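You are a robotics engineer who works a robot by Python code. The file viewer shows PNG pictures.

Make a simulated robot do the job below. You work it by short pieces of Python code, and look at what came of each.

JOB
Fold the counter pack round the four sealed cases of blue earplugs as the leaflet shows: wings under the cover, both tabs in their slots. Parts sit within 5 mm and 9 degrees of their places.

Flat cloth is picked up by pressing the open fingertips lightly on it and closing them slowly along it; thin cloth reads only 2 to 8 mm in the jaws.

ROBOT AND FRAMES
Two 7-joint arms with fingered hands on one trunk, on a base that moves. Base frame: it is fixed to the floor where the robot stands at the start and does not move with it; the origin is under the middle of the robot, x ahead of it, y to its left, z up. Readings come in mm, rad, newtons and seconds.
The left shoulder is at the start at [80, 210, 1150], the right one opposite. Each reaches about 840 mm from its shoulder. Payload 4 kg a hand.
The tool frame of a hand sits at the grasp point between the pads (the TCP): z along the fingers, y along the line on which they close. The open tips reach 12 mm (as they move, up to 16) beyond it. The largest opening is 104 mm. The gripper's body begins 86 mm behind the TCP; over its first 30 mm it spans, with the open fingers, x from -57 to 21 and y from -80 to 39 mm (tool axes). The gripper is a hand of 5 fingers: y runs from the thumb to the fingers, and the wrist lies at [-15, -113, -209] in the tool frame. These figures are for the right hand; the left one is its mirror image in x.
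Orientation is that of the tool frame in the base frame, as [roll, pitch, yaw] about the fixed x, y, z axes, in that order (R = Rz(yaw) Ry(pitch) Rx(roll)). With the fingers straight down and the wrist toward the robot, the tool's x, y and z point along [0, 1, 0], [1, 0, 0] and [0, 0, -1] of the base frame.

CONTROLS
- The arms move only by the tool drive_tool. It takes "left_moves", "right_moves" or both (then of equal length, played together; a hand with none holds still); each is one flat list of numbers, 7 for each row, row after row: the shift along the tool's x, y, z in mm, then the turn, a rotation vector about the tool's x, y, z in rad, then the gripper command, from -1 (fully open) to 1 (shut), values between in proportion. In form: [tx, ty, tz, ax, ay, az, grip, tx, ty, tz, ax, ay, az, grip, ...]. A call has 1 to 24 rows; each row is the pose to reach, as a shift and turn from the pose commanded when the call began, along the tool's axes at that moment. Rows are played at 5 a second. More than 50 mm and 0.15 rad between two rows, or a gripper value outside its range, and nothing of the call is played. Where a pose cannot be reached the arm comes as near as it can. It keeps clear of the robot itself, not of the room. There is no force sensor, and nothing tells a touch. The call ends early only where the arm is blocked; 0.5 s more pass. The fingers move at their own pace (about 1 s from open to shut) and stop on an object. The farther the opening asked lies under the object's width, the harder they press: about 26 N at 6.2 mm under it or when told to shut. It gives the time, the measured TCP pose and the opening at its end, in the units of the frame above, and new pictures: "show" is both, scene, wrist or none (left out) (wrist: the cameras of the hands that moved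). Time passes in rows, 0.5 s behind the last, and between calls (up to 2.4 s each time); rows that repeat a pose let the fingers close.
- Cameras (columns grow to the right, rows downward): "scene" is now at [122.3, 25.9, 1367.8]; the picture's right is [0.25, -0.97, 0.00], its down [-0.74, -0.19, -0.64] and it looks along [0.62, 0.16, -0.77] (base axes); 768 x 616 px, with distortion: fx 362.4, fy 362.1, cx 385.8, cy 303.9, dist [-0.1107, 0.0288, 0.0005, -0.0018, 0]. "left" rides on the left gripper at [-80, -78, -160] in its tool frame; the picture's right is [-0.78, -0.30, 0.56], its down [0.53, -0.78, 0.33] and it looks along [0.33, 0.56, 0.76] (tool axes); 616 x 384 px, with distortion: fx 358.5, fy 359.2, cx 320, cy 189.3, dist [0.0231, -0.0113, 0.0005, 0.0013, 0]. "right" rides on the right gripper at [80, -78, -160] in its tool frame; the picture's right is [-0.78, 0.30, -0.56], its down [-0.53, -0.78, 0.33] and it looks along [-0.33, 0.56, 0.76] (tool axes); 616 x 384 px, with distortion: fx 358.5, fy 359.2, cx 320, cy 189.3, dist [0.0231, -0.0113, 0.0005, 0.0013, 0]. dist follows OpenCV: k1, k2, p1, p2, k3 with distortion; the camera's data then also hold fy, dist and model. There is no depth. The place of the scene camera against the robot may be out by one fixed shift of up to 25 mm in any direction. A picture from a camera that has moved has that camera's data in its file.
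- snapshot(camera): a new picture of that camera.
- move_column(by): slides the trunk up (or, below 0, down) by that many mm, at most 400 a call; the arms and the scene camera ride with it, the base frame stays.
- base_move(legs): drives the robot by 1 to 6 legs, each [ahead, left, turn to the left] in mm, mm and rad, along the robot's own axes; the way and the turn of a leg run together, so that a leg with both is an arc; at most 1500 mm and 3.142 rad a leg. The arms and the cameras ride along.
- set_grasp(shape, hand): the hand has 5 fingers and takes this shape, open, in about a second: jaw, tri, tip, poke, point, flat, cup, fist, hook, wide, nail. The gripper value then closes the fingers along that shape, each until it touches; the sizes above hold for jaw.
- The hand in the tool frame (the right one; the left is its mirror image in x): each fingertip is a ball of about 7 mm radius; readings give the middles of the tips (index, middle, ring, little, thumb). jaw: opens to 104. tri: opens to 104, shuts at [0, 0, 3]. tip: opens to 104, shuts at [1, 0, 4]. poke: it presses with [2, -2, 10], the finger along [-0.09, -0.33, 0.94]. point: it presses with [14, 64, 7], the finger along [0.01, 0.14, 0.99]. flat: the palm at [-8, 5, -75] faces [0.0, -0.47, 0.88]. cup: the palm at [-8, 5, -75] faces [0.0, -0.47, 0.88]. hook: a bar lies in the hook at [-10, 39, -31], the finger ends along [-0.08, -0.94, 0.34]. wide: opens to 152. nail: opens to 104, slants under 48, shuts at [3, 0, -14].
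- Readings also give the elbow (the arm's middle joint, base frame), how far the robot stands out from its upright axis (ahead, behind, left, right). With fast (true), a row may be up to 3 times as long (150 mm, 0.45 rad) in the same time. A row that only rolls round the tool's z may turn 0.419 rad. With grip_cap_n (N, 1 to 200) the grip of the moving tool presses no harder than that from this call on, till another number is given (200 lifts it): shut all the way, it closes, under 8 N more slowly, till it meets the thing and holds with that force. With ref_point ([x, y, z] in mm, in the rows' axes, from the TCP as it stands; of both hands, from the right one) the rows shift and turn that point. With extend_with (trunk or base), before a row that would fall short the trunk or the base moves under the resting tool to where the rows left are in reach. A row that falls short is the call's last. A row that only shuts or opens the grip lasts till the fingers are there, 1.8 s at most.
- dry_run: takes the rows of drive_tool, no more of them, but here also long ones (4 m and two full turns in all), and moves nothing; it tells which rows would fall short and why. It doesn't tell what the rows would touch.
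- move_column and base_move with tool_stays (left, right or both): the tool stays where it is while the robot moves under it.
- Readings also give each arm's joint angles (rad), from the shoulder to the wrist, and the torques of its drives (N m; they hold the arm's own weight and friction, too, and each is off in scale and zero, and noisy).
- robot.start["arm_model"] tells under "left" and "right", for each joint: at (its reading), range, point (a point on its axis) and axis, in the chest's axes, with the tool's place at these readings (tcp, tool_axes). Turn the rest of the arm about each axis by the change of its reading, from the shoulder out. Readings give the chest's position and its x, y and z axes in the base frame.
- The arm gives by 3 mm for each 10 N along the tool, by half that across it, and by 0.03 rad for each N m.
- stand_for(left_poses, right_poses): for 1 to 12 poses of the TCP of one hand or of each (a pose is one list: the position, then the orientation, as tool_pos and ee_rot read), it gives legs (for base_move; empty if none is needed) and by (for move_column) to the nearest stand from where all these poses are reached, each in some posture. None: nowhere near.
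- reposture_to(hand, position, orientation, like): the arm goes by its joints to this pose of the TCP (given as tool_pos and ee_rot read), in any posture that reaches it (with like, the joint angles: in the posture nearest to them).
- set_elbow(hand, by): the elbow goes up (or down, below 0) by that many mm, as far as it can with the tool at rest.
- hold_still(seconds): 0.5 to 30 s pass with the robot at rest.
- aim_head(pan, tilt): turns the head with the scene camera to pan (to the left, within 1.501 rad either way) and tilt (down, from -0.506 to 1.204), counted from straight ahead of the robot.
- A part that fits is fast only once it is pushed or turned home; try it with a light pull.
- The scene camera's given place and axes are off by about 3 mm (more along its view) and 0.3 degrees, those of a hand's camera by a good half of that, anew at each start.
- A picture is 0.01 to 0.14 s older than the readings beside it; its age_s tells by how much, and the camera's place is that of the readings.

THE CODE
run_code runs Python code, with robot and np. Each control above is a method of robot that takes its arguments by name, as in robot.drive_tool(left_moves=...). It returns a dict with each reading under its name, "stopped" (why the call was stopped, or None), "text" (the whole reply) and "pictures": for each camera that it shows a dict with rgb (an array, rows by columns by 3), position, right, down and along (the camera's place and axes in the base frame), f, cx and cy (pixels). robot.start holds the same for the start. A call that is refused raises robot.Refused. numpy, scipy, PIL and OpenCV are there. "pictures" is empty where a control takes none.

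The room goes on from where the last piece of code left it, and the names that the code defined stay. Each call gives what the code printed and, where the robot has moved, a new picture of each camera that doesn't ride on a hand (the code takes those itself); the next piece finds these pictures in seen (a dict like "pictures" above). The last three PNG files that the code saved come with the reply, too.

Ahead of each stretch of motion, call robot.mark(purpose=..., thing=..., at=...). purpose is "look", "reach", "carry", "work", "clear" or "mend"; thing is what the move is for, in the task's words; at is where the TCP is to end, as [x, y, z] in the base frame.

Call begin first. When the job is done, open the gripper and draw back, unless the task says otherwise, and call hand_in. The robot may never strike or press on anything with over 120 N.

Request:
begin()

```text
The code runs in /workdir/runs/start0.
clock: 0.0
left_tool_pos: [301.2, 356.2, 1043.3]
left_ee_rot: [-3.14, 0.001, 1.571]
left_finger_gap: 103.6
left_shape: jaw
left_fingertips: [[-5.8, 58.1, 2.8], [11.4, 58.8, 4.2], [28.6, 60.6, 0.0], [43.0, 56.6, -19.6], [-0.8, -58.8, 2.2]]
left_joint angles: [-1.454, -1.162, 2.461, 2.267, 1.51, -1.904, 0.314]
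left_joint torques: [0.5, -12.38, 3.35, -1.38, -0.35, 0.71, -0.04]
left_elbow: [33.8, 474.8, 1018.6]
right_tool_pos: [427.4, -11.2, 1113.0]
right_ee_rot: [-3.141, -0.001, 1.57]
right_finger_gap: 103.6
right_shape: jaw
right_fingertips: [[5.0, 57.8, 3.4], [-10.9, 58.8, 3.8], [-28.1, 58.4, -0.7], [-42.8, 57.5, -18.7], [-0.5, -59.3, 1.7]]
right_joint angles: [-1.143, 1.326, 0.532, 1.798, -1.175, -2.012, -0.244]
right_joint torques: [0.28, 11.31, -4.96, 0.47, 0.06, 0.65, -0.15]
right_elbow: [191.8, 53.9, 1062.8]
trunk travel left (down, up): [-525.0, 315.0]
robot x, y, heading: [-2.9, 1.1, -0.002]
stands out: [504.0, 270.0, 542.0, 293.0]
chest position: [2.4, 1.9, 1150.7]
chest axes: [[1.0, 0.0, -0.0015], [0.0, 1.0, -0.0018], [0.0015, 0.0018, 1.0]]
head pan, tilt: [0.255, 0.871]
at 0 s; pictures: scene
```

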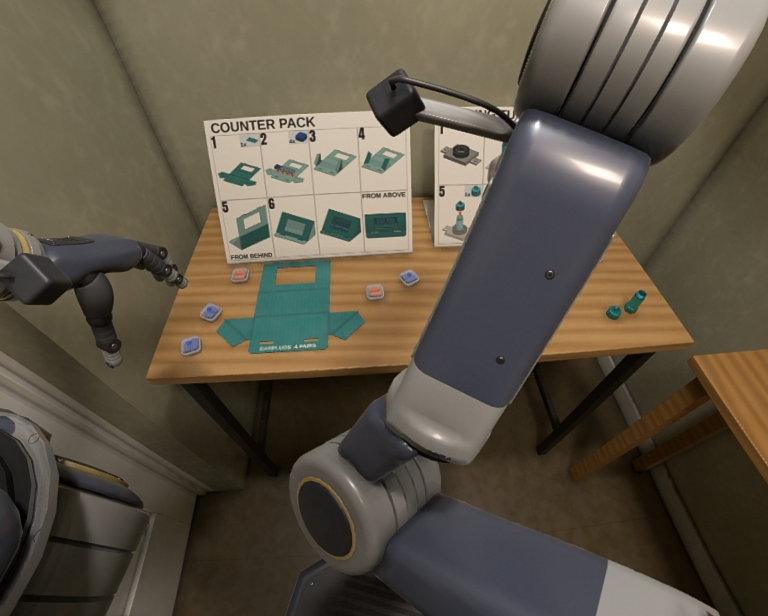

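```python
import numpy as np, cv2
from PIL import Image
print(robot.start.keys())
print(robot.start['text'])
print(robot.start['arm_model'])
p=robot.start['pictures']['scene']
print({k:v for k,v in p.items() if k!='rgb'})
im=Image.fromarray(p['rgb'])
im.crop((195,100,425,275)).resize((1380,1050),Image.LANCZOS).save('a.png')
im.crop((160,245,440,375)).resize((1400,650),Image.LANCZOS).save('b.png')
l=robot.snapshot(camera='left'); r=robot.snapshot(camera='right')
print(l.keys())
L=l['pictures']['left'];Rr=r['pictures']['right']
Image.fromarray(np.vstack([L['rgb'],Rr['rgb']])).save('c.png')
print({k:v for k,v in L.items() if k!='rgb'})
```

```text
dict_keys(['stopped', 'text', 'clock', 'left_tool_pos', 'left_ee_rot', 'left_finger_gap', 'left_shape', 'left_fingertips', 'left_joint angles', 'left_joint torques', 'left_elbow', 'right_tool_pos', 'right_ee_rot', 'right_finger_gap', 'right_shape', 'right_fingertips', 'right_joint angles', 'right_joint torques', 'right_elbow', 'trunk travel left (down, up)', 'robot x, y, heading', 'stands out', 'chest position', 'chest axes', 'head pan, tilt', 'pictures', 'arm_model'])
clock: 0.0
left_tool_pos: [301.2, 356.2, 1043.3]
left_ee_rot: [-3.14, 0.001, 1.571]
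left_finger_gap: 103.6
left_shape: jaw
left_fingertips: [[-5.8, 58.1, 2.8], [11.4, 58.8, 4.2], [28.6, 60.6, 0.0], [43.0, 56.6, -19.6], [-0.8, -58.8, 2.2]]
left_joint angles: [-1.454, -1.162, 2.461, 2.267, 1.51, -1.904, 0.314]
left_joint torques: [0.5, -12.38, 3.35, -1.38, -0.35, 0.71, -0.04]
left_elbow: [33.8, 474.8, 1018.6]
right_tool_pos: [427.4, -11.2, 1113.0]
right_ee_rot: [-3.141, -0.001, 1.57]
right_finger_gap: 103.6
right_shape: jaw
right_fingertips: [[5.0, 57.8, 3.4], [-10.9, 58.8, 3.8], [-28.1, 58.4, -0.7], [-42.8, 57.5, -18.7], [-0.5, -59.3, 1.7]]
right_joint angles: [-1.143, 1.326, 0.532, 1.798, -1.175, -2.012, -0.244]
right_joint torques: [0.28, 11.31, -4.96, 0.47, 0.06, 0.65, -0.15]
right_elbow: [191.8, 53.9, 1062.8]
trunk travel left (down, up): [-525.0, 315.0]
robot x, y, heading: [-2.9, 1.1, -0.002]
stands out: [504.0, 270.0, 542.0, 293.0]
chest position: [2.4, 1.9, 1150.7]
chest axes: [[1.0, 0.0, -0.0015], [0.0, 1.0, -0.0018], [0.0015, 0.0018, 1.0]]
head pan, tilt: [0.255, 0.871]
{'left': {'at': [-1.45421, -1.16169, 2.46091, 2.26736, 1.51023, -1.90398, 0.31468], 'range': [[-1.8675, 1.8675], [-1.15192, 2.16421], [-2.56563, 2.56563], [0.03491, 2.56563], [-2.86234, 2.86234], [-2.00713, 2.00713], [-3.00197, 3.00197]], 'point': [[78.1, 207.8, 70.6], [78.2, 207.9, 0.6], [68.7, 290.0, -35.1], [34.6, 473.9, -132.6], [78.6, 426.8, -58.6], [184.4, 366.8, 105.1], [226.7, 366.9, 49.2]], 'axis': [[-0.0015, -0.0018, 1.0], [-0.9932, -0.1163, -0.0017], [0.1061, -0.912, 0.3963], [0.8019, -0.1571, -0.5764], [-0.5191, 0.2944, -0.8024], [-0.2468, -0.9504, -0.1891], [-0.6035, -0.0019, 0.7974]], 'slides': [False, False, False, False, False, False, False], 'tcp': [298.4, 352.3, -104.0], 'tool_axes': [[0.0, 1.0, 0.0024], [1.0, 0.0, 0.0021], [0.0021, 0.0024, -1.0]]}, 'right': {'at':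 [-1.14249, 1.32628, 0.53267, 1.79856, -1.17443, -2.01167, -0.24487], 'range': [[-1.8675, 1.8675], [-1.15192, 2.16421], [-2.56563, 2.56563], [0.03491, 2.56563], [-2.86234, 2.86234], [-2.00713, 2.00713], [-3.00197, 3.00197]], 'point': [[78.1, -212.2, 69.8], [78.2, -212.1, -0.2], [114.5, -132.6, -21.8], [188.3, 53.3, -88.9], [220.4, 14.9, -4.5], [310.6, -30.2, 172.8], [352.8, -30.1, 117.0]], 'axis': [[0.0015, 0.0018, -1.0], [0.9097, -0.4153, 0.0007], [0.4034, 0.883, -0.2399], [0.7333, -0.4687, -0.4924], [0.4421, -0.2215, 0.8692], [-0.1933, -0.9698, -0.1488], [0.6035, 0.002, -0.7974]], 'slides': [False, False, False, False, False, False, False], 'tcp': [424.5, -14.7, -36.2], 'tool_axes': [[0.0, 1.0, 0.0026], [1.0, 0.0, 0.0021], [0.0021, 0.0026, -1.0]]}}
{'position': array([ 122.3,   25.9, 1367.8]), 'right': array([ 0.2512, -0.9679,  0.0014]), 'down': array([-0.7417, -0.1934, -0.6423]), 'along': array([ 0.6219,  0.1604, -0.7665]), 'f': 362.4, 'cx': 385.8, 'cy': 303.9, 'fy': 362.1, 'dist': array([-0.1107,  0.0288,  0.0005, -0.0018,  0.    ]), 'model': 'radial', 'age_s': 0.024}
dict_keys(['stopped', 'text', 'taken', 'pictures'])
{'position': array([ 224.3,  276.2, 1203.7]), 'right': array([-0.2966, -0.777 , -0.5554]), 'down': array([-0.7777,  0.5339, -0.3317]), 'along': array([ 0.5543,  0.3335, -0.7626]), 'f': 358.5, 'cx': 320.0, 'cy': 189.3, 'fy': 359.2, 'dist': array([ 0.0231, -0.0113,  0.0005,  0.0013,  0.    ]), 'model': 'radial', 'age_s': 0.015}
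at 0 s; pictures: a.png, b.png, c.png
```

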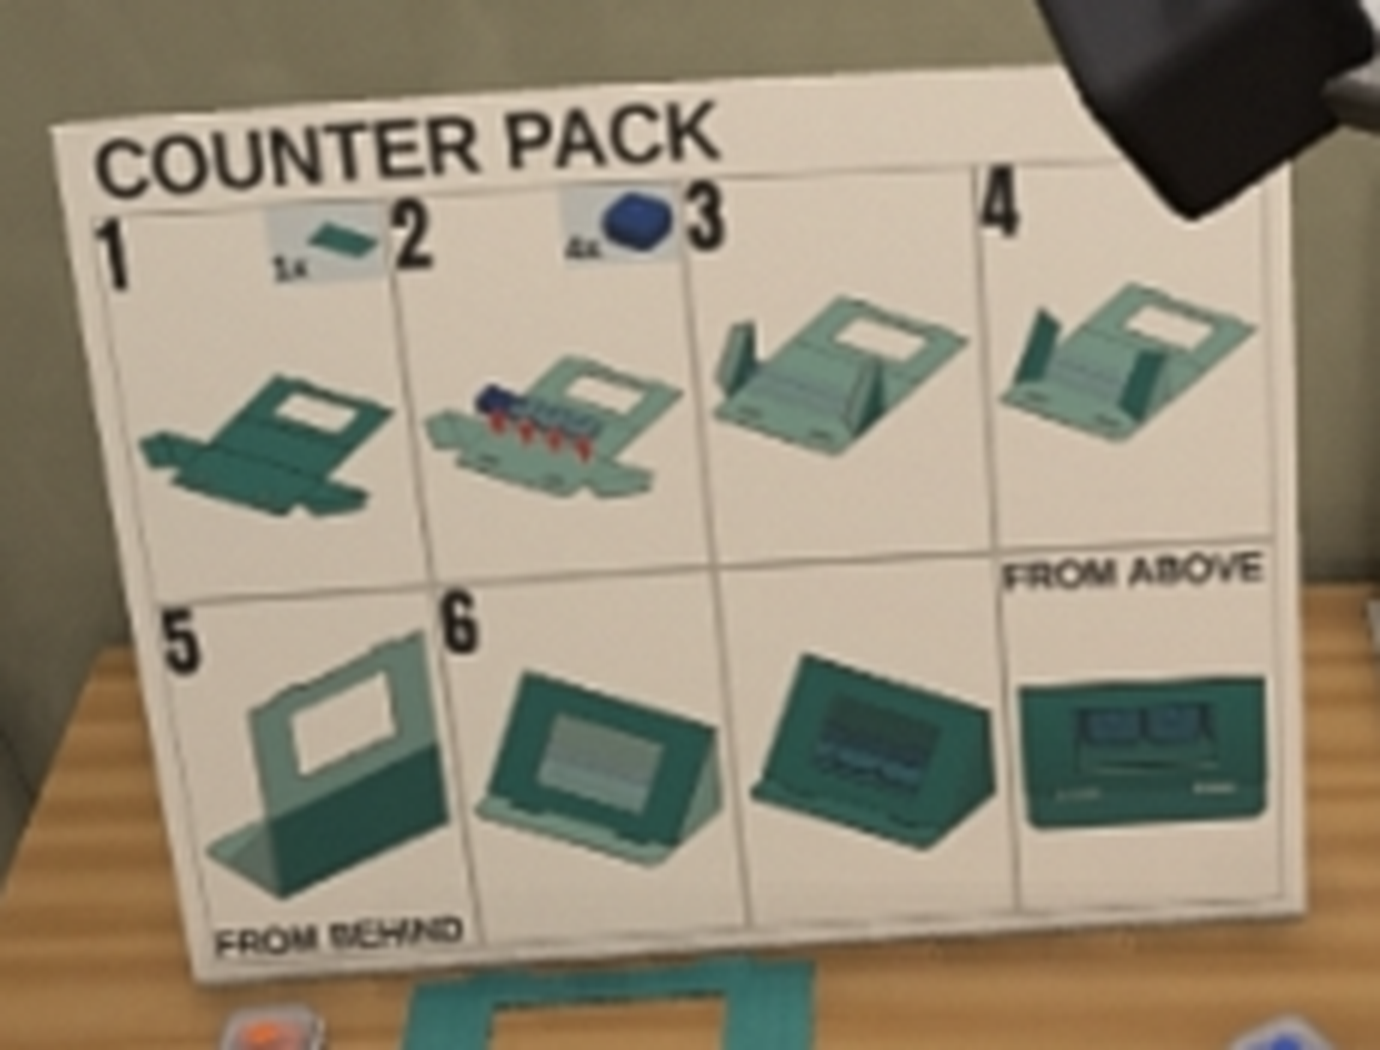

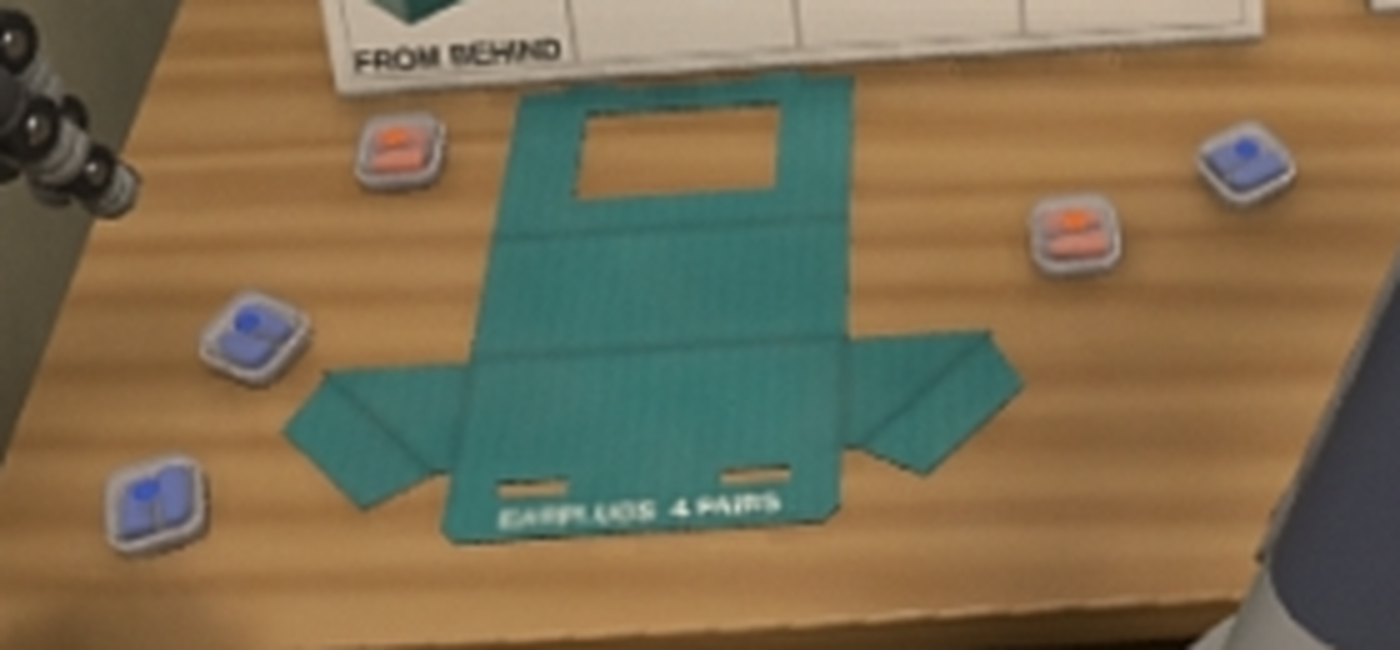

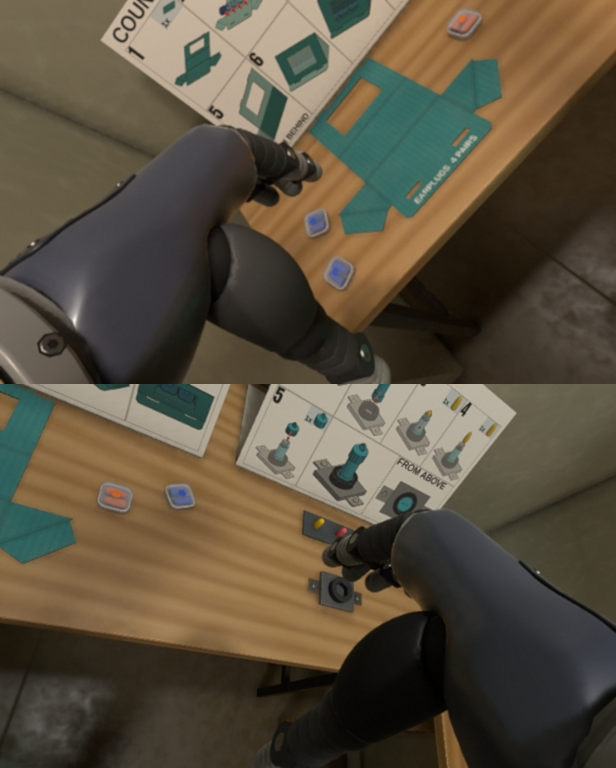

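```python
from scipy.spatial.transform import Rotation as Rot
S0=robot.start['pictures']['scene']; L0=L; R0=Rr
def Kd(p):
    return np.array([[p['f'],0,p['cx']],[0,p.get('fy',p['f']),p['cy']],[0,0,1.]]), np.array(p['dist'],float)
def camR(p): 
    M=np.array([p['right'],p['down'],p['along']],float).T
    u,s,vt=np.linalg.svd(M); return u@vt
def ray(p,uv):
    K,d=Kd(p)
    n=cv2.undistortPointsIter(np.array(uv,float).reshape(-1,1,2),K,d,None,None,(cv2.TERM_CRITERIA_COUNT|cv2.TERM_CRITERIA_EPS,50,1e-9)).reshape(-1,2)
    v=np.c_[n,np.ones(len(n))]@camR(p).T
    return v/np.linalg.norm(v,axis=1,keepdims=True)
def onz(p,uv,z):
    v=ray(p,uv); o=np.array(p['position'],float)
    t=(z-o[2])/v[:,2]
    return o+v*t[:,None]
def proj(p,X):
    X=np.array(X,float).reshape(-1,3); K,d=Kd(p)
    Xc=(X-np.array(p['position']))@camR(p)
    uv,_=cv2.projectPoints(Xc,np.zeros(3),np.zeros(3),K,d)
    return uv.reshape(-1,2)
def tri(ps,uvs):
    A=np.zeros((3,3));b=np.zeros(3);rs=[]
    for p,uv in zip(ps,uvs):
        v=ray(p,[uv])[0];o=np.array(p['position'],float);M=np.eye(3)-np.outer(v,v);A+=M;b+=M@o;rs.append((M,o))
    X=np.linalg.solve(A,b)
    return X,[float(np.linalg.norm(M@(X-o))) for M,o in rs]
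def crop(p,box,s,name=None,grid=0):
    rgb=p['rgb'] if isinstance(p,dict) else p
    im=Image.fromarray(rgb).crop(box).resize((int((box[2]-box[0])*s),int((box[3]-box[1])*s)),Image.BICUBIC)
    if name: im.save(name)
    return im
def ortho(p,z,xr,yr,s=3,name=None,grid=None):
    # image up = +x, image left = +y
    xs=np.arange(xr[1],xr[0],-1/s); ys=np.arange(yr[1],yr[0],-1/s)
    Y,X=np.meshgrid(ys,xs)
    P=np.c_[X.ravel(),Y.ravel(),np.full(X.size,z)]
    Xc=(P-np.array(p['position']))@camR(p)
    K,d=Kd(p)
    x=Xc[:,0]/Xc[:,2];y=Xc[:,1]/Xc[:,2];r2=x*x+y*y
    k=1+d[0]*r2+d[1]*r2*r2+d[4]*r2**3
    xd=x*k+2*d[2]*x*y+d[3]*(r2+2*x*x); yd=y*k+d[2]*(r2+2*y*y)+2*d[3]*x*y
    u=K[0,0]*xd+K[0,2];v=K[1,1]*yd+K[1,2]
    u[(Xc[:,2]<=0)|(r2>3)]=-10
    o=cv2.remap(p['rgb'],u.reshape(X.shape).astype(np.float32),v.reshape(X.shape).astype(np.float32),cv2.INTER_CUBIC)
    o=np.ascontiguousarray(o)
    if grid:
        for gx in np.arange(np.ceil(xr[0]/grid)*grid,xr[1],grid):
            r=int(round((xr[1]-gx)*s)); cv2.line(o,(0,r),(12,r),(255,255,0),1); cv2.putText(o,str(int(gx)),(14,r+4),0,0.4,(255,255,0),1)
            for gy in np.arange(np.ceil(yr[0]/grid)*grid,yr[1],grid):
                c=int(round((yr[1]-gy)*s)); cv2.circle(o,(c,r),1,(255,255,0),-1)
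        for gy in np.arange(np.ceil(yr[0]/grid)*grid,yr[1],grid):
            c=int(round((yr[1]-gy)*s)); cv2.line(o,(c,0),(c,12),(255,255,0),1); cv2.putText(o,str(int(gy)),(c-12,24),0,0.4,(255,255,0),1)
    if name: Image.fromarray(o).save(name)
    return o
crop(L0,(280,0,540,300),4,'a.png')
crop(R0,(0,0,420,260),3,'b.png')
crop(S0,(420,90,768,400),3.5,'c.png')
```

```text
at 0 s; pictures: a.png, b.png, c.png
```

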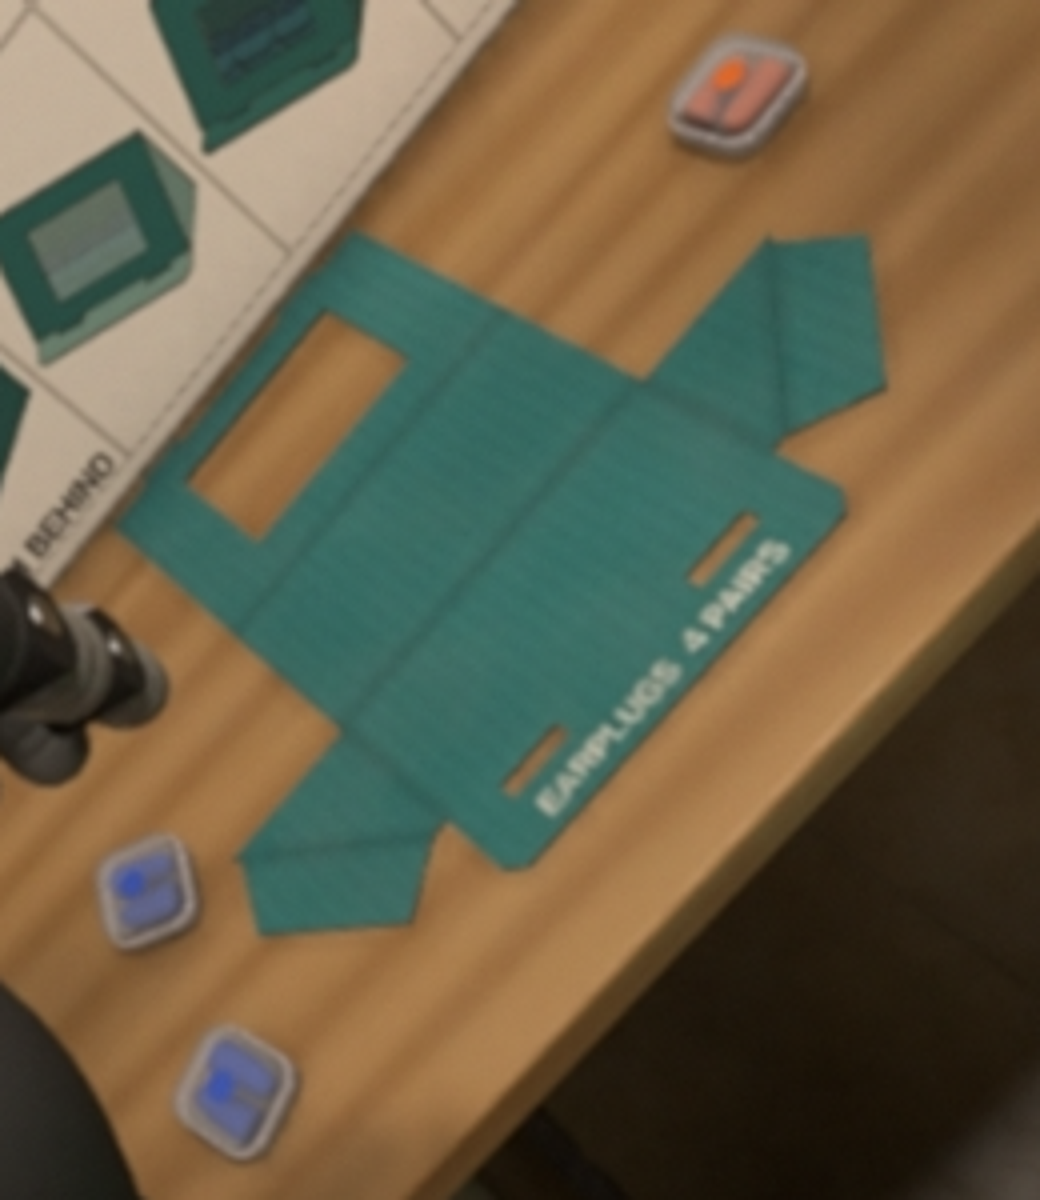

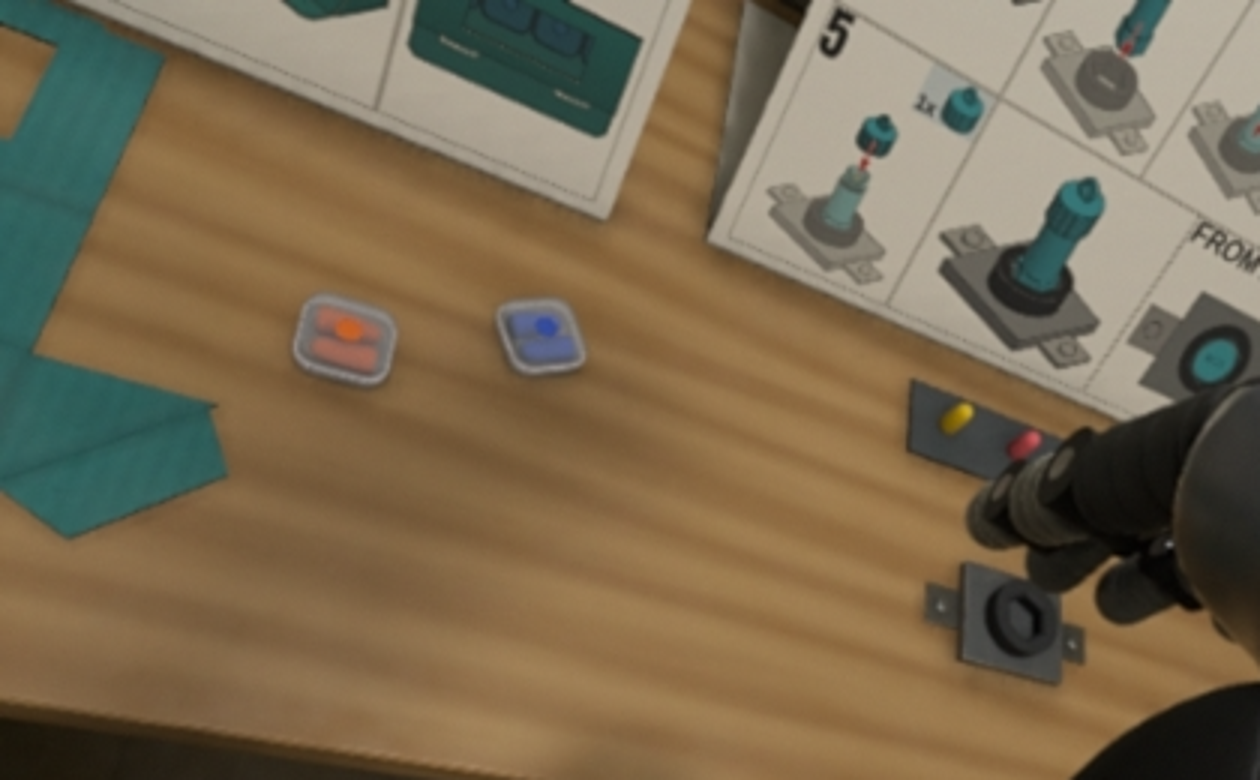

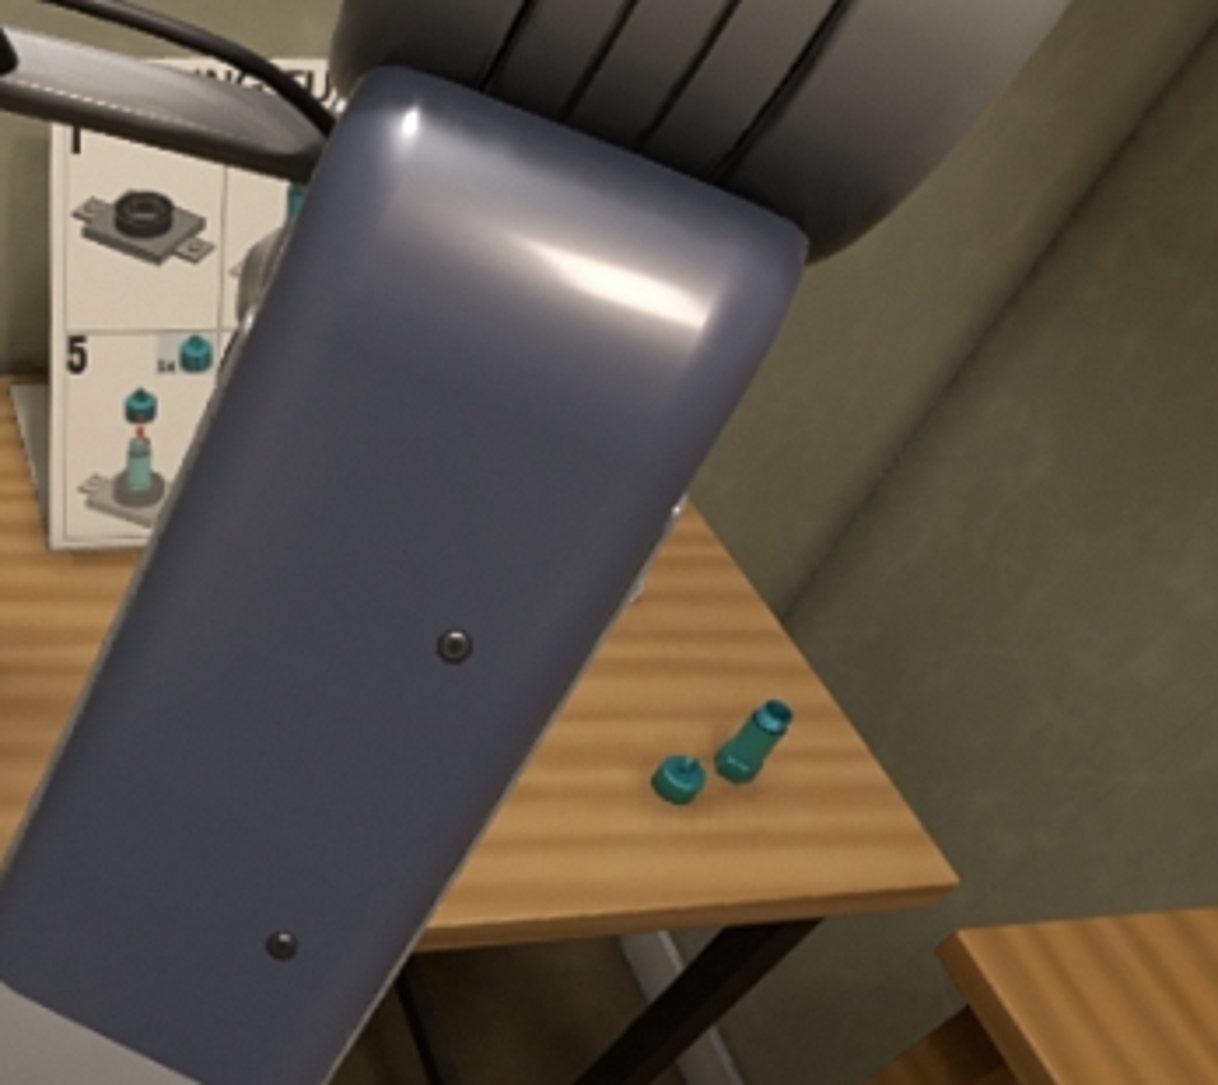

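```python
def s_b(x,y): return (160+x/5-0.5+0.1,245+y/5-0.5+0.1)
def l_a(x,y): return (280+x/4-0.375,y/4-0.375)
def r_b(x,y): return (x/3-0.33,y/3-0.33)
pairs={'wingR_tip':(s_b(1024,384),l_a(868,237),r_b(228,476)),'wingR_apex':(s_b(990,332),l_a(768,238),r_b(216,405)),'wingR_low':(s_b(927,476),l_a(886,389),r_b(70,539)),
'coverR':(s_b(853,76),l_a(356,232),r_b(165,60)),'baseR':(s_b(849,340),l_a(643,380),r_b(36,353)),
'wingL_tip':(s_b(283,430),l_a(262,936),None),'wingL_low':(s_b(365,511),l_a(412,922),None),'wingL_apex':(s_b(326,372),l_a(238,858),None),'coverL':(s_b(521,97),l_a(117,526),None)}
for k,(a,b,c) in pairs.items():
    print(k,'SL',*[np.round(x,1) for x in tri([S0,L0],[a,b])], end=' ')
    if c: print('LR',*[np.round(x,1) for x in tri([L0,R0],[b,c])],'SR',*[np.round(x,1) for x in tri([S0,R0],[a,c])])
    else: print()
```

```text
wingR_tip SL [524.5 172.5 806. ] [0.1 0.1] LR [529.9 170.8 799. ] [0.2 0.2] SR [530.2 172.8 798.3] [1.7 1.7]
wingR_apex SL [545.  192.6 807.6] [0.1 0.1] LR [552.9 191.  798.7] [0.5 0.5] SR [555.4 194.7 793.6] [2.1 2.1]
wingR_low SL [476.  195.9 804.2] [0.7 0.7] LR [481.1 194.6 797.7] [0.1 0.1] SR [482.6 197.7 792.2] [1.6 1.6]
coverR SL [666.6 295.1 809.4] [1.9 1.9] LR [676.5 295.7 799.2] [1. 1.] SR [677.3 298.3 800.3] [2. 2.]
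baseR SL [527.5 245.7 807.3] [0.3 0.3] LR [535.1 245.3 798.4] [0.4 0.4] SR [538.3 250.  791.4] [1.7 1.7]
wingL_tip SL [419.8 431.  825.5] [0.9 0.9] 
wingL_low SL [401.3 387.9 816.3] [1.8 1.8] 
wingL_apex SL [447.4 428.  827.2] [0.6 0.6] 
coverL SL [606.3 426.4 822.3] [1.4 1.4]
at 0 s; pictures: none, as the robot has not moved
```

```python
from scipy.optimize import least_squares
def shifted(p,d,rv=(0,0,0)):
    q=dict(p); q['position']=np.array(p['position'])+np.array(d); M=Rot.from_rotvec(rv).as_matrix()@camR(p)
    q['right'],q['down'],q['along']=M[:,0],M[:,1],M[:,2]; return q
def res(x):
    S=shifted(S0,x[:3],x[3:6]); r=[]
    for k,(a,b,c) in pairs.items():
        X=onz(L0,[b],x[6])[0]
        r+=list((onz(S,[a],x[6])[0]-X)[:2])
        if c: r+=list((onz(R0,[c],x[6])[0]-X)[:2])
    return np.r_[r,x[3:6]/0.005]
o=least_squares(res,[0,0,0,0,0,0,798]); print(np.round(o.x,4),np.round(o.fun,1))
SH=o.x[:6].copy(); ZT=o.x[6]
def fixS(p): return shifted(p,SH[:3],SH[3:6])
a=ortho(fixS(S0),ZT,(250,1100),(-500,650),1,'a.png',100)
b=ortho(L0,ZT,(250,1100),(-500,650),1,'b.png',100)
c=ortho(R0,ZT,(250,1100),(-500,650),1,'c.png',100)
```

```text
[ 9.441900e+00  1.618900e+00 -8.725000e+00 -3.100000e-03  3.100000e-03
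 -1.500000e-03  7.983192e+02] [ 0.5  0.6  0.2  0.6 -0.8  0.9  0.8  0.7 -0.2 -0.8  0.4 -0.1  1.  -0.
  1.9  1.8 -0.8 -0.8  0.7  0.6  1.1  0.1 -0.3 -1.2  0.4  0.7 -0.8  0.6
 -0.6  0.6 -0.3]
at 0 s; pictures: a.png, b.png, c.png
```

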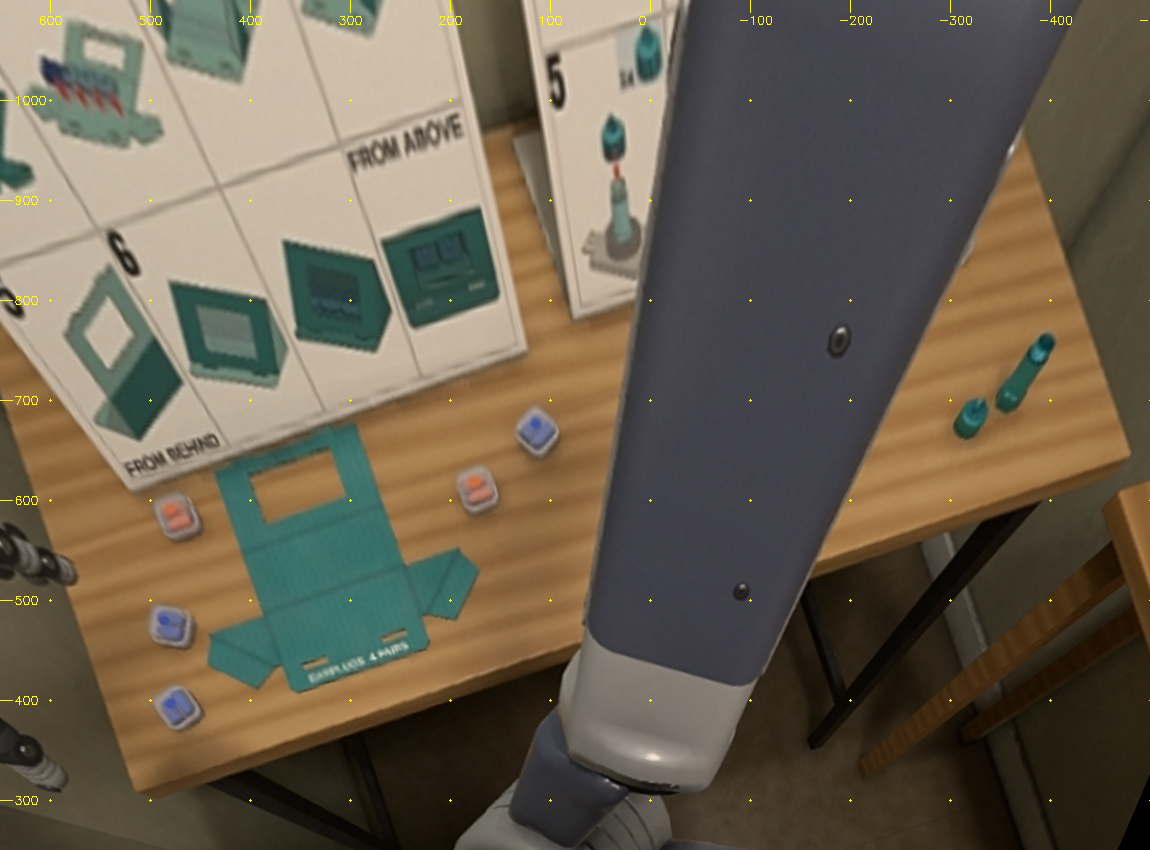

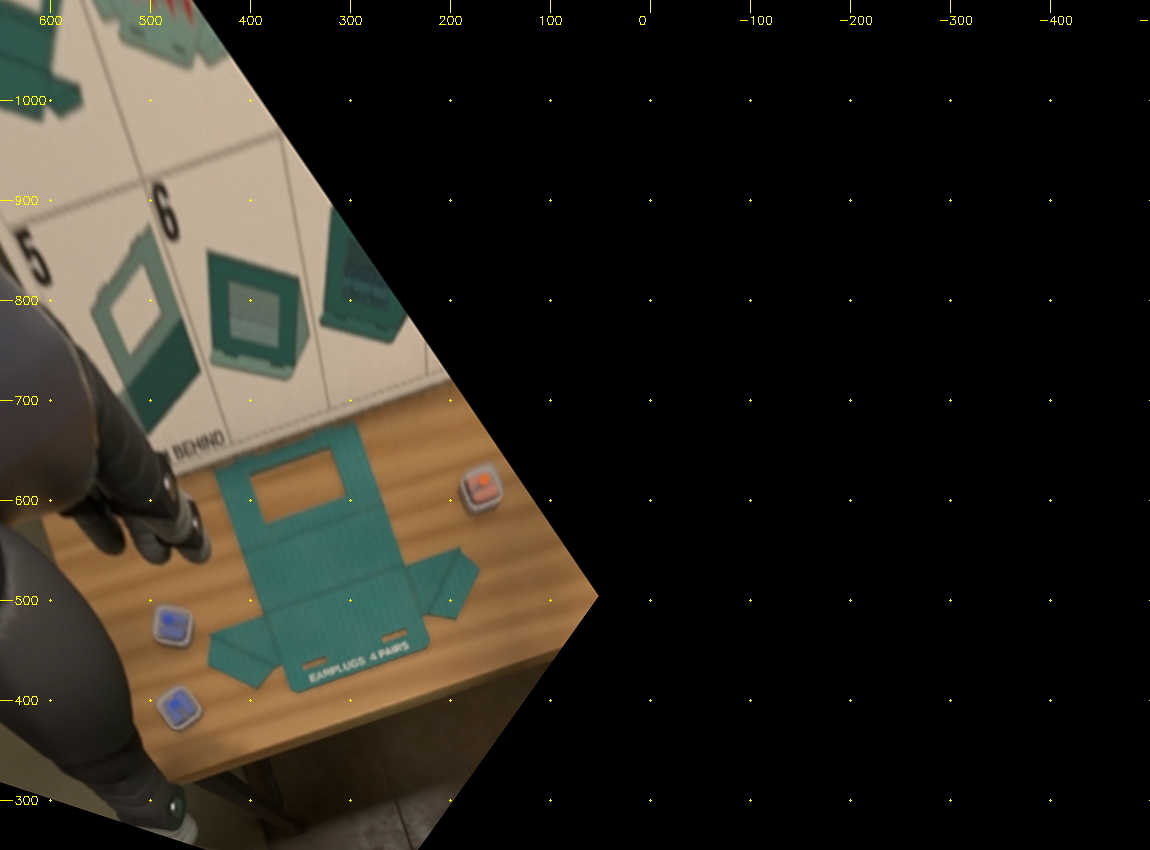

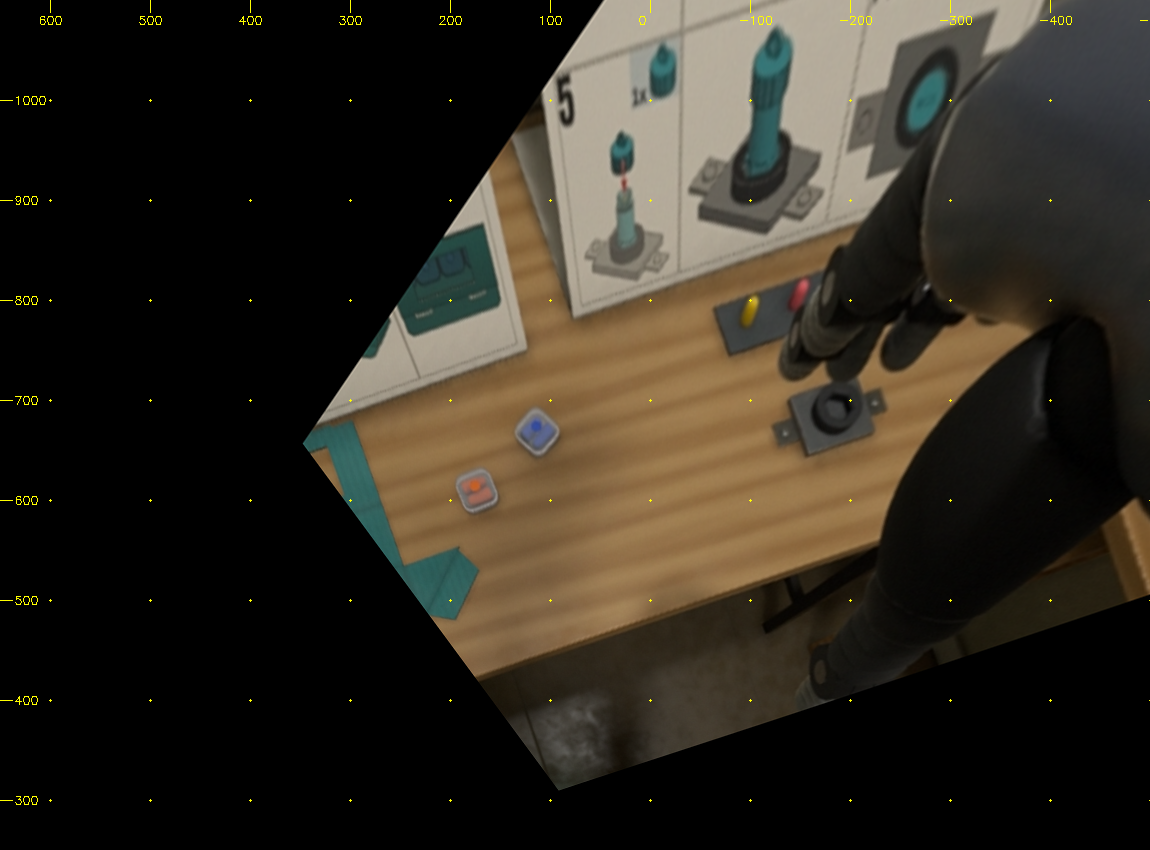

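```python
robot.mark(purpose="look",thing="fourth case of blue earplugs",at=[427,-11,1113])
r=robot.aim_head(pan=-0.9,tilt=0.8)
S1=r['pictures']['scene']; print(r['text'])
```

```text
clock: 1.8
left_tool_pos: [301.6, 356.1, 1043.4]
left_ee_rot: [-3.14, 0.001, 1.571]
left_finger_gap: 103.6
left_shape: jaw
left_fingertips: [[-5.8, 58.1, 2.8], [11.4, 58.8, 4.2], [28.6, 60.6, 0.0], [43.0, 56.6, -19.6], [-0.8, -58.8, 2.2]]
left_joint angles: [-1.456, -1.162, 2.461, 2.265, 1.51, -1.904, 0.316]
left_joint torques: [0.35, -12.48, 3.62, -1.44, -0.29, 0.74, 0.01]
left_elbow: [36.0, 477.7, 1016.0]
right_tool_pos: [427.3, -11.3, 1112.9]
right_ee_rot: [-3.141, -0.001, 1.57]
right_finger_gap: 103.6
right_shape: jaw
right_fingertips: [[5.0, 57.8, 3.4], [-10.9, 58.8, 3.8], [-28.1, 58.4, -0.7], [-42.8, 57.5, -18.7], [-0.5, -59.3, 1.7]]
right_joint angles: [-1.141, 1.326, 0.532, 1.798, -1.175, -2.012, -0.246]
right_joint torques: [0.39, 11.16, -4.55, 0.54, 0.12, 0.58, -0.21]
right_elbow: [191.8, 53.9, 1062.8]
trunk travel left (down, up): [-525.0, 315.0]
robot x, y, heading: [-2.9, 1.1, -0.002]
stands out: [504.0, 270.0, 542.0, 294.0]
chest position: [2.3, 1.8, 1150.7]
chest axes: [[1.0, 0.0, -0.0015], [0.0, 1.0, -0.0018], [0.0015, 0.0018, 1.0]]
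head pan, tilt: [-0.901, 0.801]
at 2 s; pictures: scene
```

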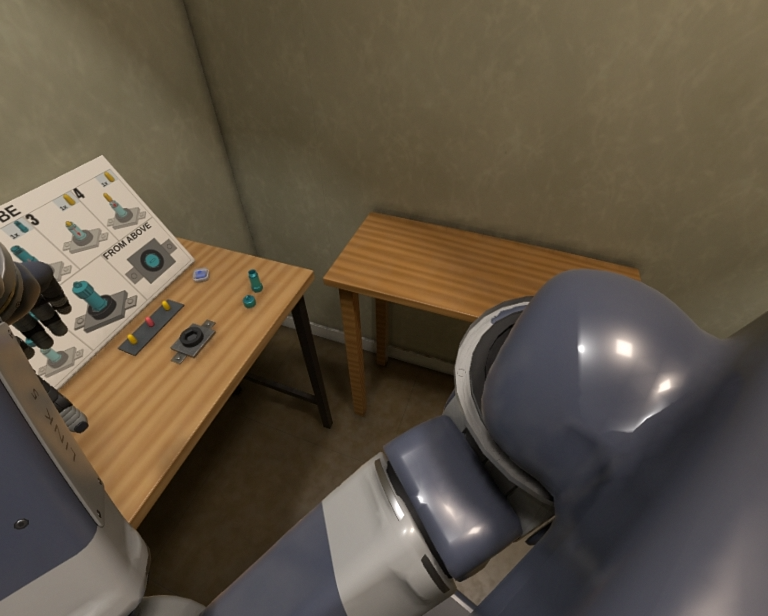

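```python
print({k:v for k,v in S1.items() if k!='rgb'})
S1f=shifted(S1,SH[:3])
ortho(S1f,ZT,(550,1000),(-500,100),2,'a.png',50)
crop(S1,(170,240,290,330),10,'b.png')
ortho(L0,ZT+1,(370,700),(140,520),3.5,'c.png',50);
```

```text
{'position': array([  92.9,  -74.4, 1374.7]), 'right': array([-0.7842, -0.6205,  0.0023]), 'down': array([-0.4464,  0.5617, -0.6965]), 'along': array([ 0.4309, -0.5473, -0.7175]), 'f': 362.4, 'cx': 385.8, 'cy': 303.9, 'fy': 362.1, 'dist': array([-0.1107,  0.0288,  0.0005, -0.0018,  0.    ]), 'model': 'radial', 'age_s': 0.019}
at 2 s; pictures: a.png, b.png, c.png
```

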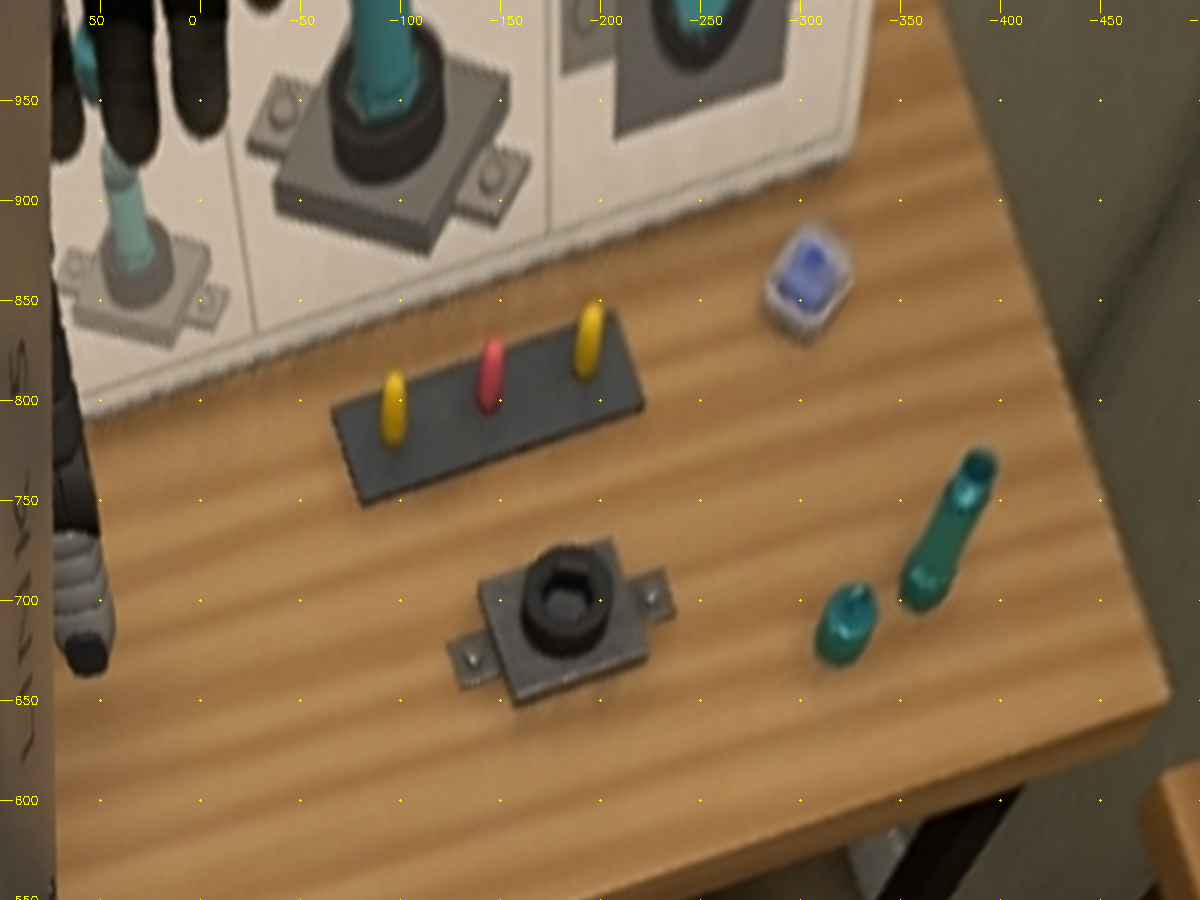

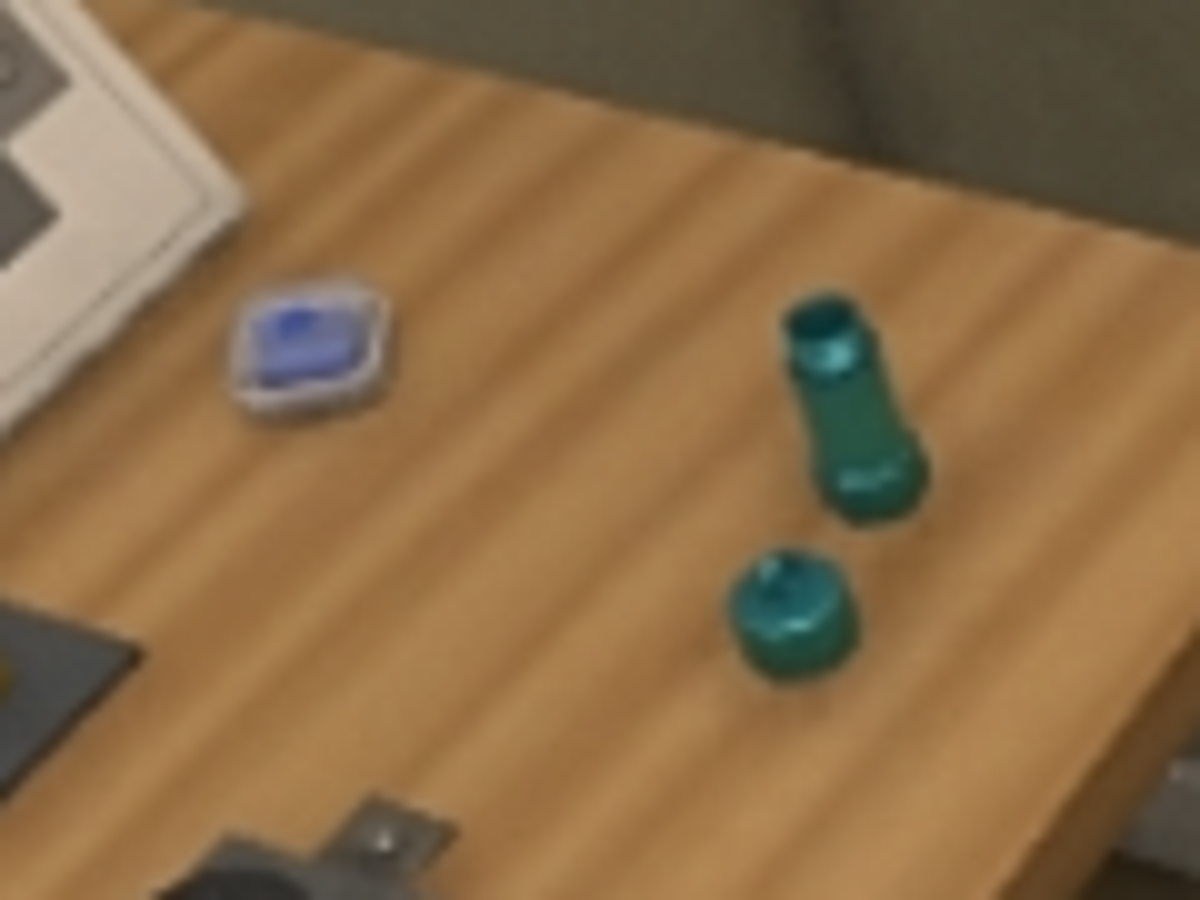

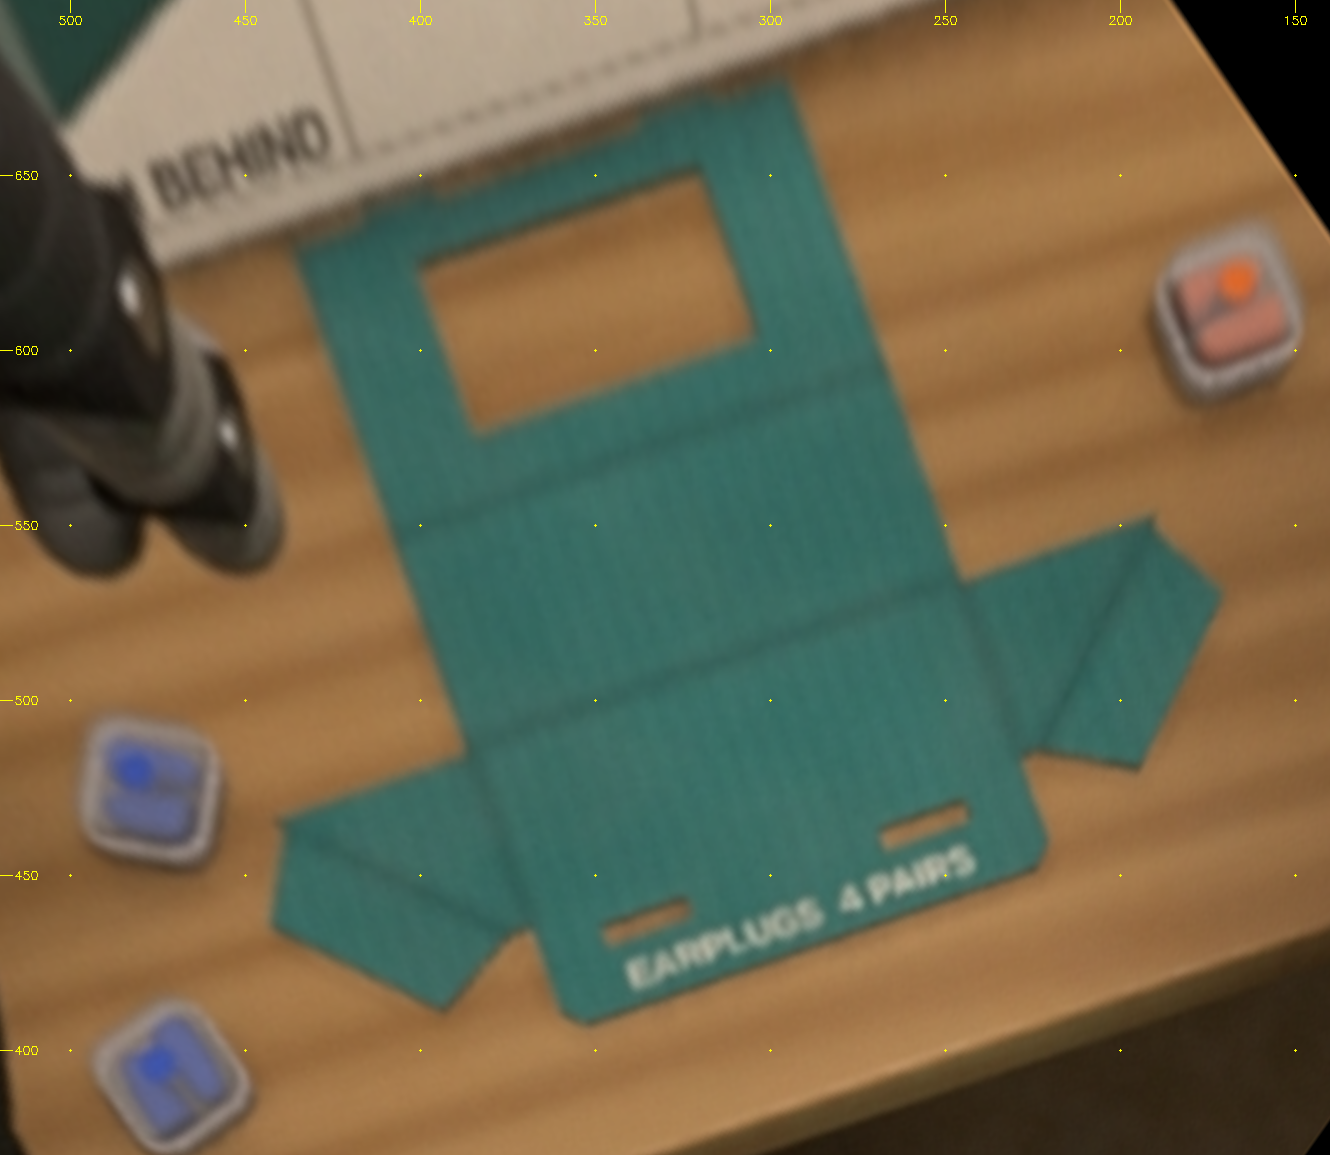

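```python
def warp(p,O,ex,ey,ar,br,s=4,name=None,grid=None):
    # plane point = O + a*ex + b*ey ; image right=+a, up=+b
    a=np.arange(ar[0],ar[1],1/s); b=np.arange(br[1],br[0],-1/s)
    A,B=np.meshgrid(a,b)
    P=np.array(O)+A.reshape(-1,1)*np.array(ex)+B.reshape(-1,1)*np.array(ey)
    Xc=(P-np.array(p['position']))@camR(p); K,d=Kd(p)
    x=Xc[:,0]/Xc[:,2];y=Xc[:,1]/Xc[:,2];r2=x*x+y*y
    k=1+d[0]*r2+d[1]*r2*r2+d[4]*r2**3
    xd=x*k+2*d[2]*x*y+d[3]*(r2+2*x*x); yd=y*k+d[2]*(r2+2*y*y)+2*d[3]*x*y
    u=K[0,0]*xd+K[0,2];v=K[1,1]*yd+K[1,2]; u[(Xc[:,2]<=0)|(r2>3)]=-10
    o=np.ascontiguousarray(cv2.remap(p['rgb'],u.reshape(A.shape).astype(np.float32),v.reshape(A.shape).astype(np.float32),cv2.INTER_CUBIC))
    if grid:
        for gb in np.arange(np.ceil(br[0]/grid)*grid,br[1],grid):
            r=int(round((br[1]-gb)*s)); cv2.putText(o,str(int(gb)),(2,r+4),0,0.4,(255,255,0),1)
            for ga in np.arange(np.ceil(ar[0]/grid)*grid,ar[1],grid):
                c=int(round((ga-ar[0])*s)); cv2.circle(o,(c,r),1,(255,255,0),-1)
        for ga in np.arange(np.ceil(ar[0]/grid)*grid,ar[1],grid):
            c=int(round((ga-ar[0])*s)); cv2.putText(o,str(int(ga)),(c-12,12),0,0.4,(255,255,0),1)
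    if name: Image.fromarray(o).save(name)
    return o
th=np.radians(18.8)
EV=np.array([np.cos(th),np.sin(th),0]); EU=np.array([np.sin(th),-np.cos(th),0]); EZ=np.array([0,0,1.])
PO=np.array([510.,315.5,ZT])
warp(L0,PO,EU,EV,(-190,170),(-130,170),4,'a.png',20)
# leaflet plane
c1=tri([fixS(S0),L0],[(204,121),(101,40)]); print(c1)
bl=onz(fixS(S0),[(227.5,263)],ZT)[0]; br_=onz(fixS(S0),[(412.5,252)],ZT)[0]; print(bl,br_,np.linalg.norm(bl-br_))
ex=(br_-bl)/np.linalg.norm(br_-bl); up=c1[0]-bl; print(up@ex); up-=ex*(up@ex); H=np.linalg.norm(up); up/=H; print(ex,up,H,np.degrees(np.arcsin(up[2])))
LO,LX,LU=bl,ex,up
warp(fixS(S0),LO,LX,LU,(-10,430),(-10,330),3.2,'b.png')
warp(L0,LO,LX,LU,(-10,430),(-10,330),3.2,'c.png');
```

```text
(array([ 748.28060296,  566.06442936, 1059.9307991 ]), [0.7459182565824956, 0.7459182565825634])
[610.1538998  519.33343082 798.3192065 ] [749.34392992 121.48376875 798.3192065 ] 421.4952171692178
1.504045530526099
[ 0.3302292  -0.94390077  0.        ] [0.45953036 0.16076938 0.87349015] 299.5014784258248 60.86678642124205
at 2 s; pictures: a.png, b.png, c.png
```

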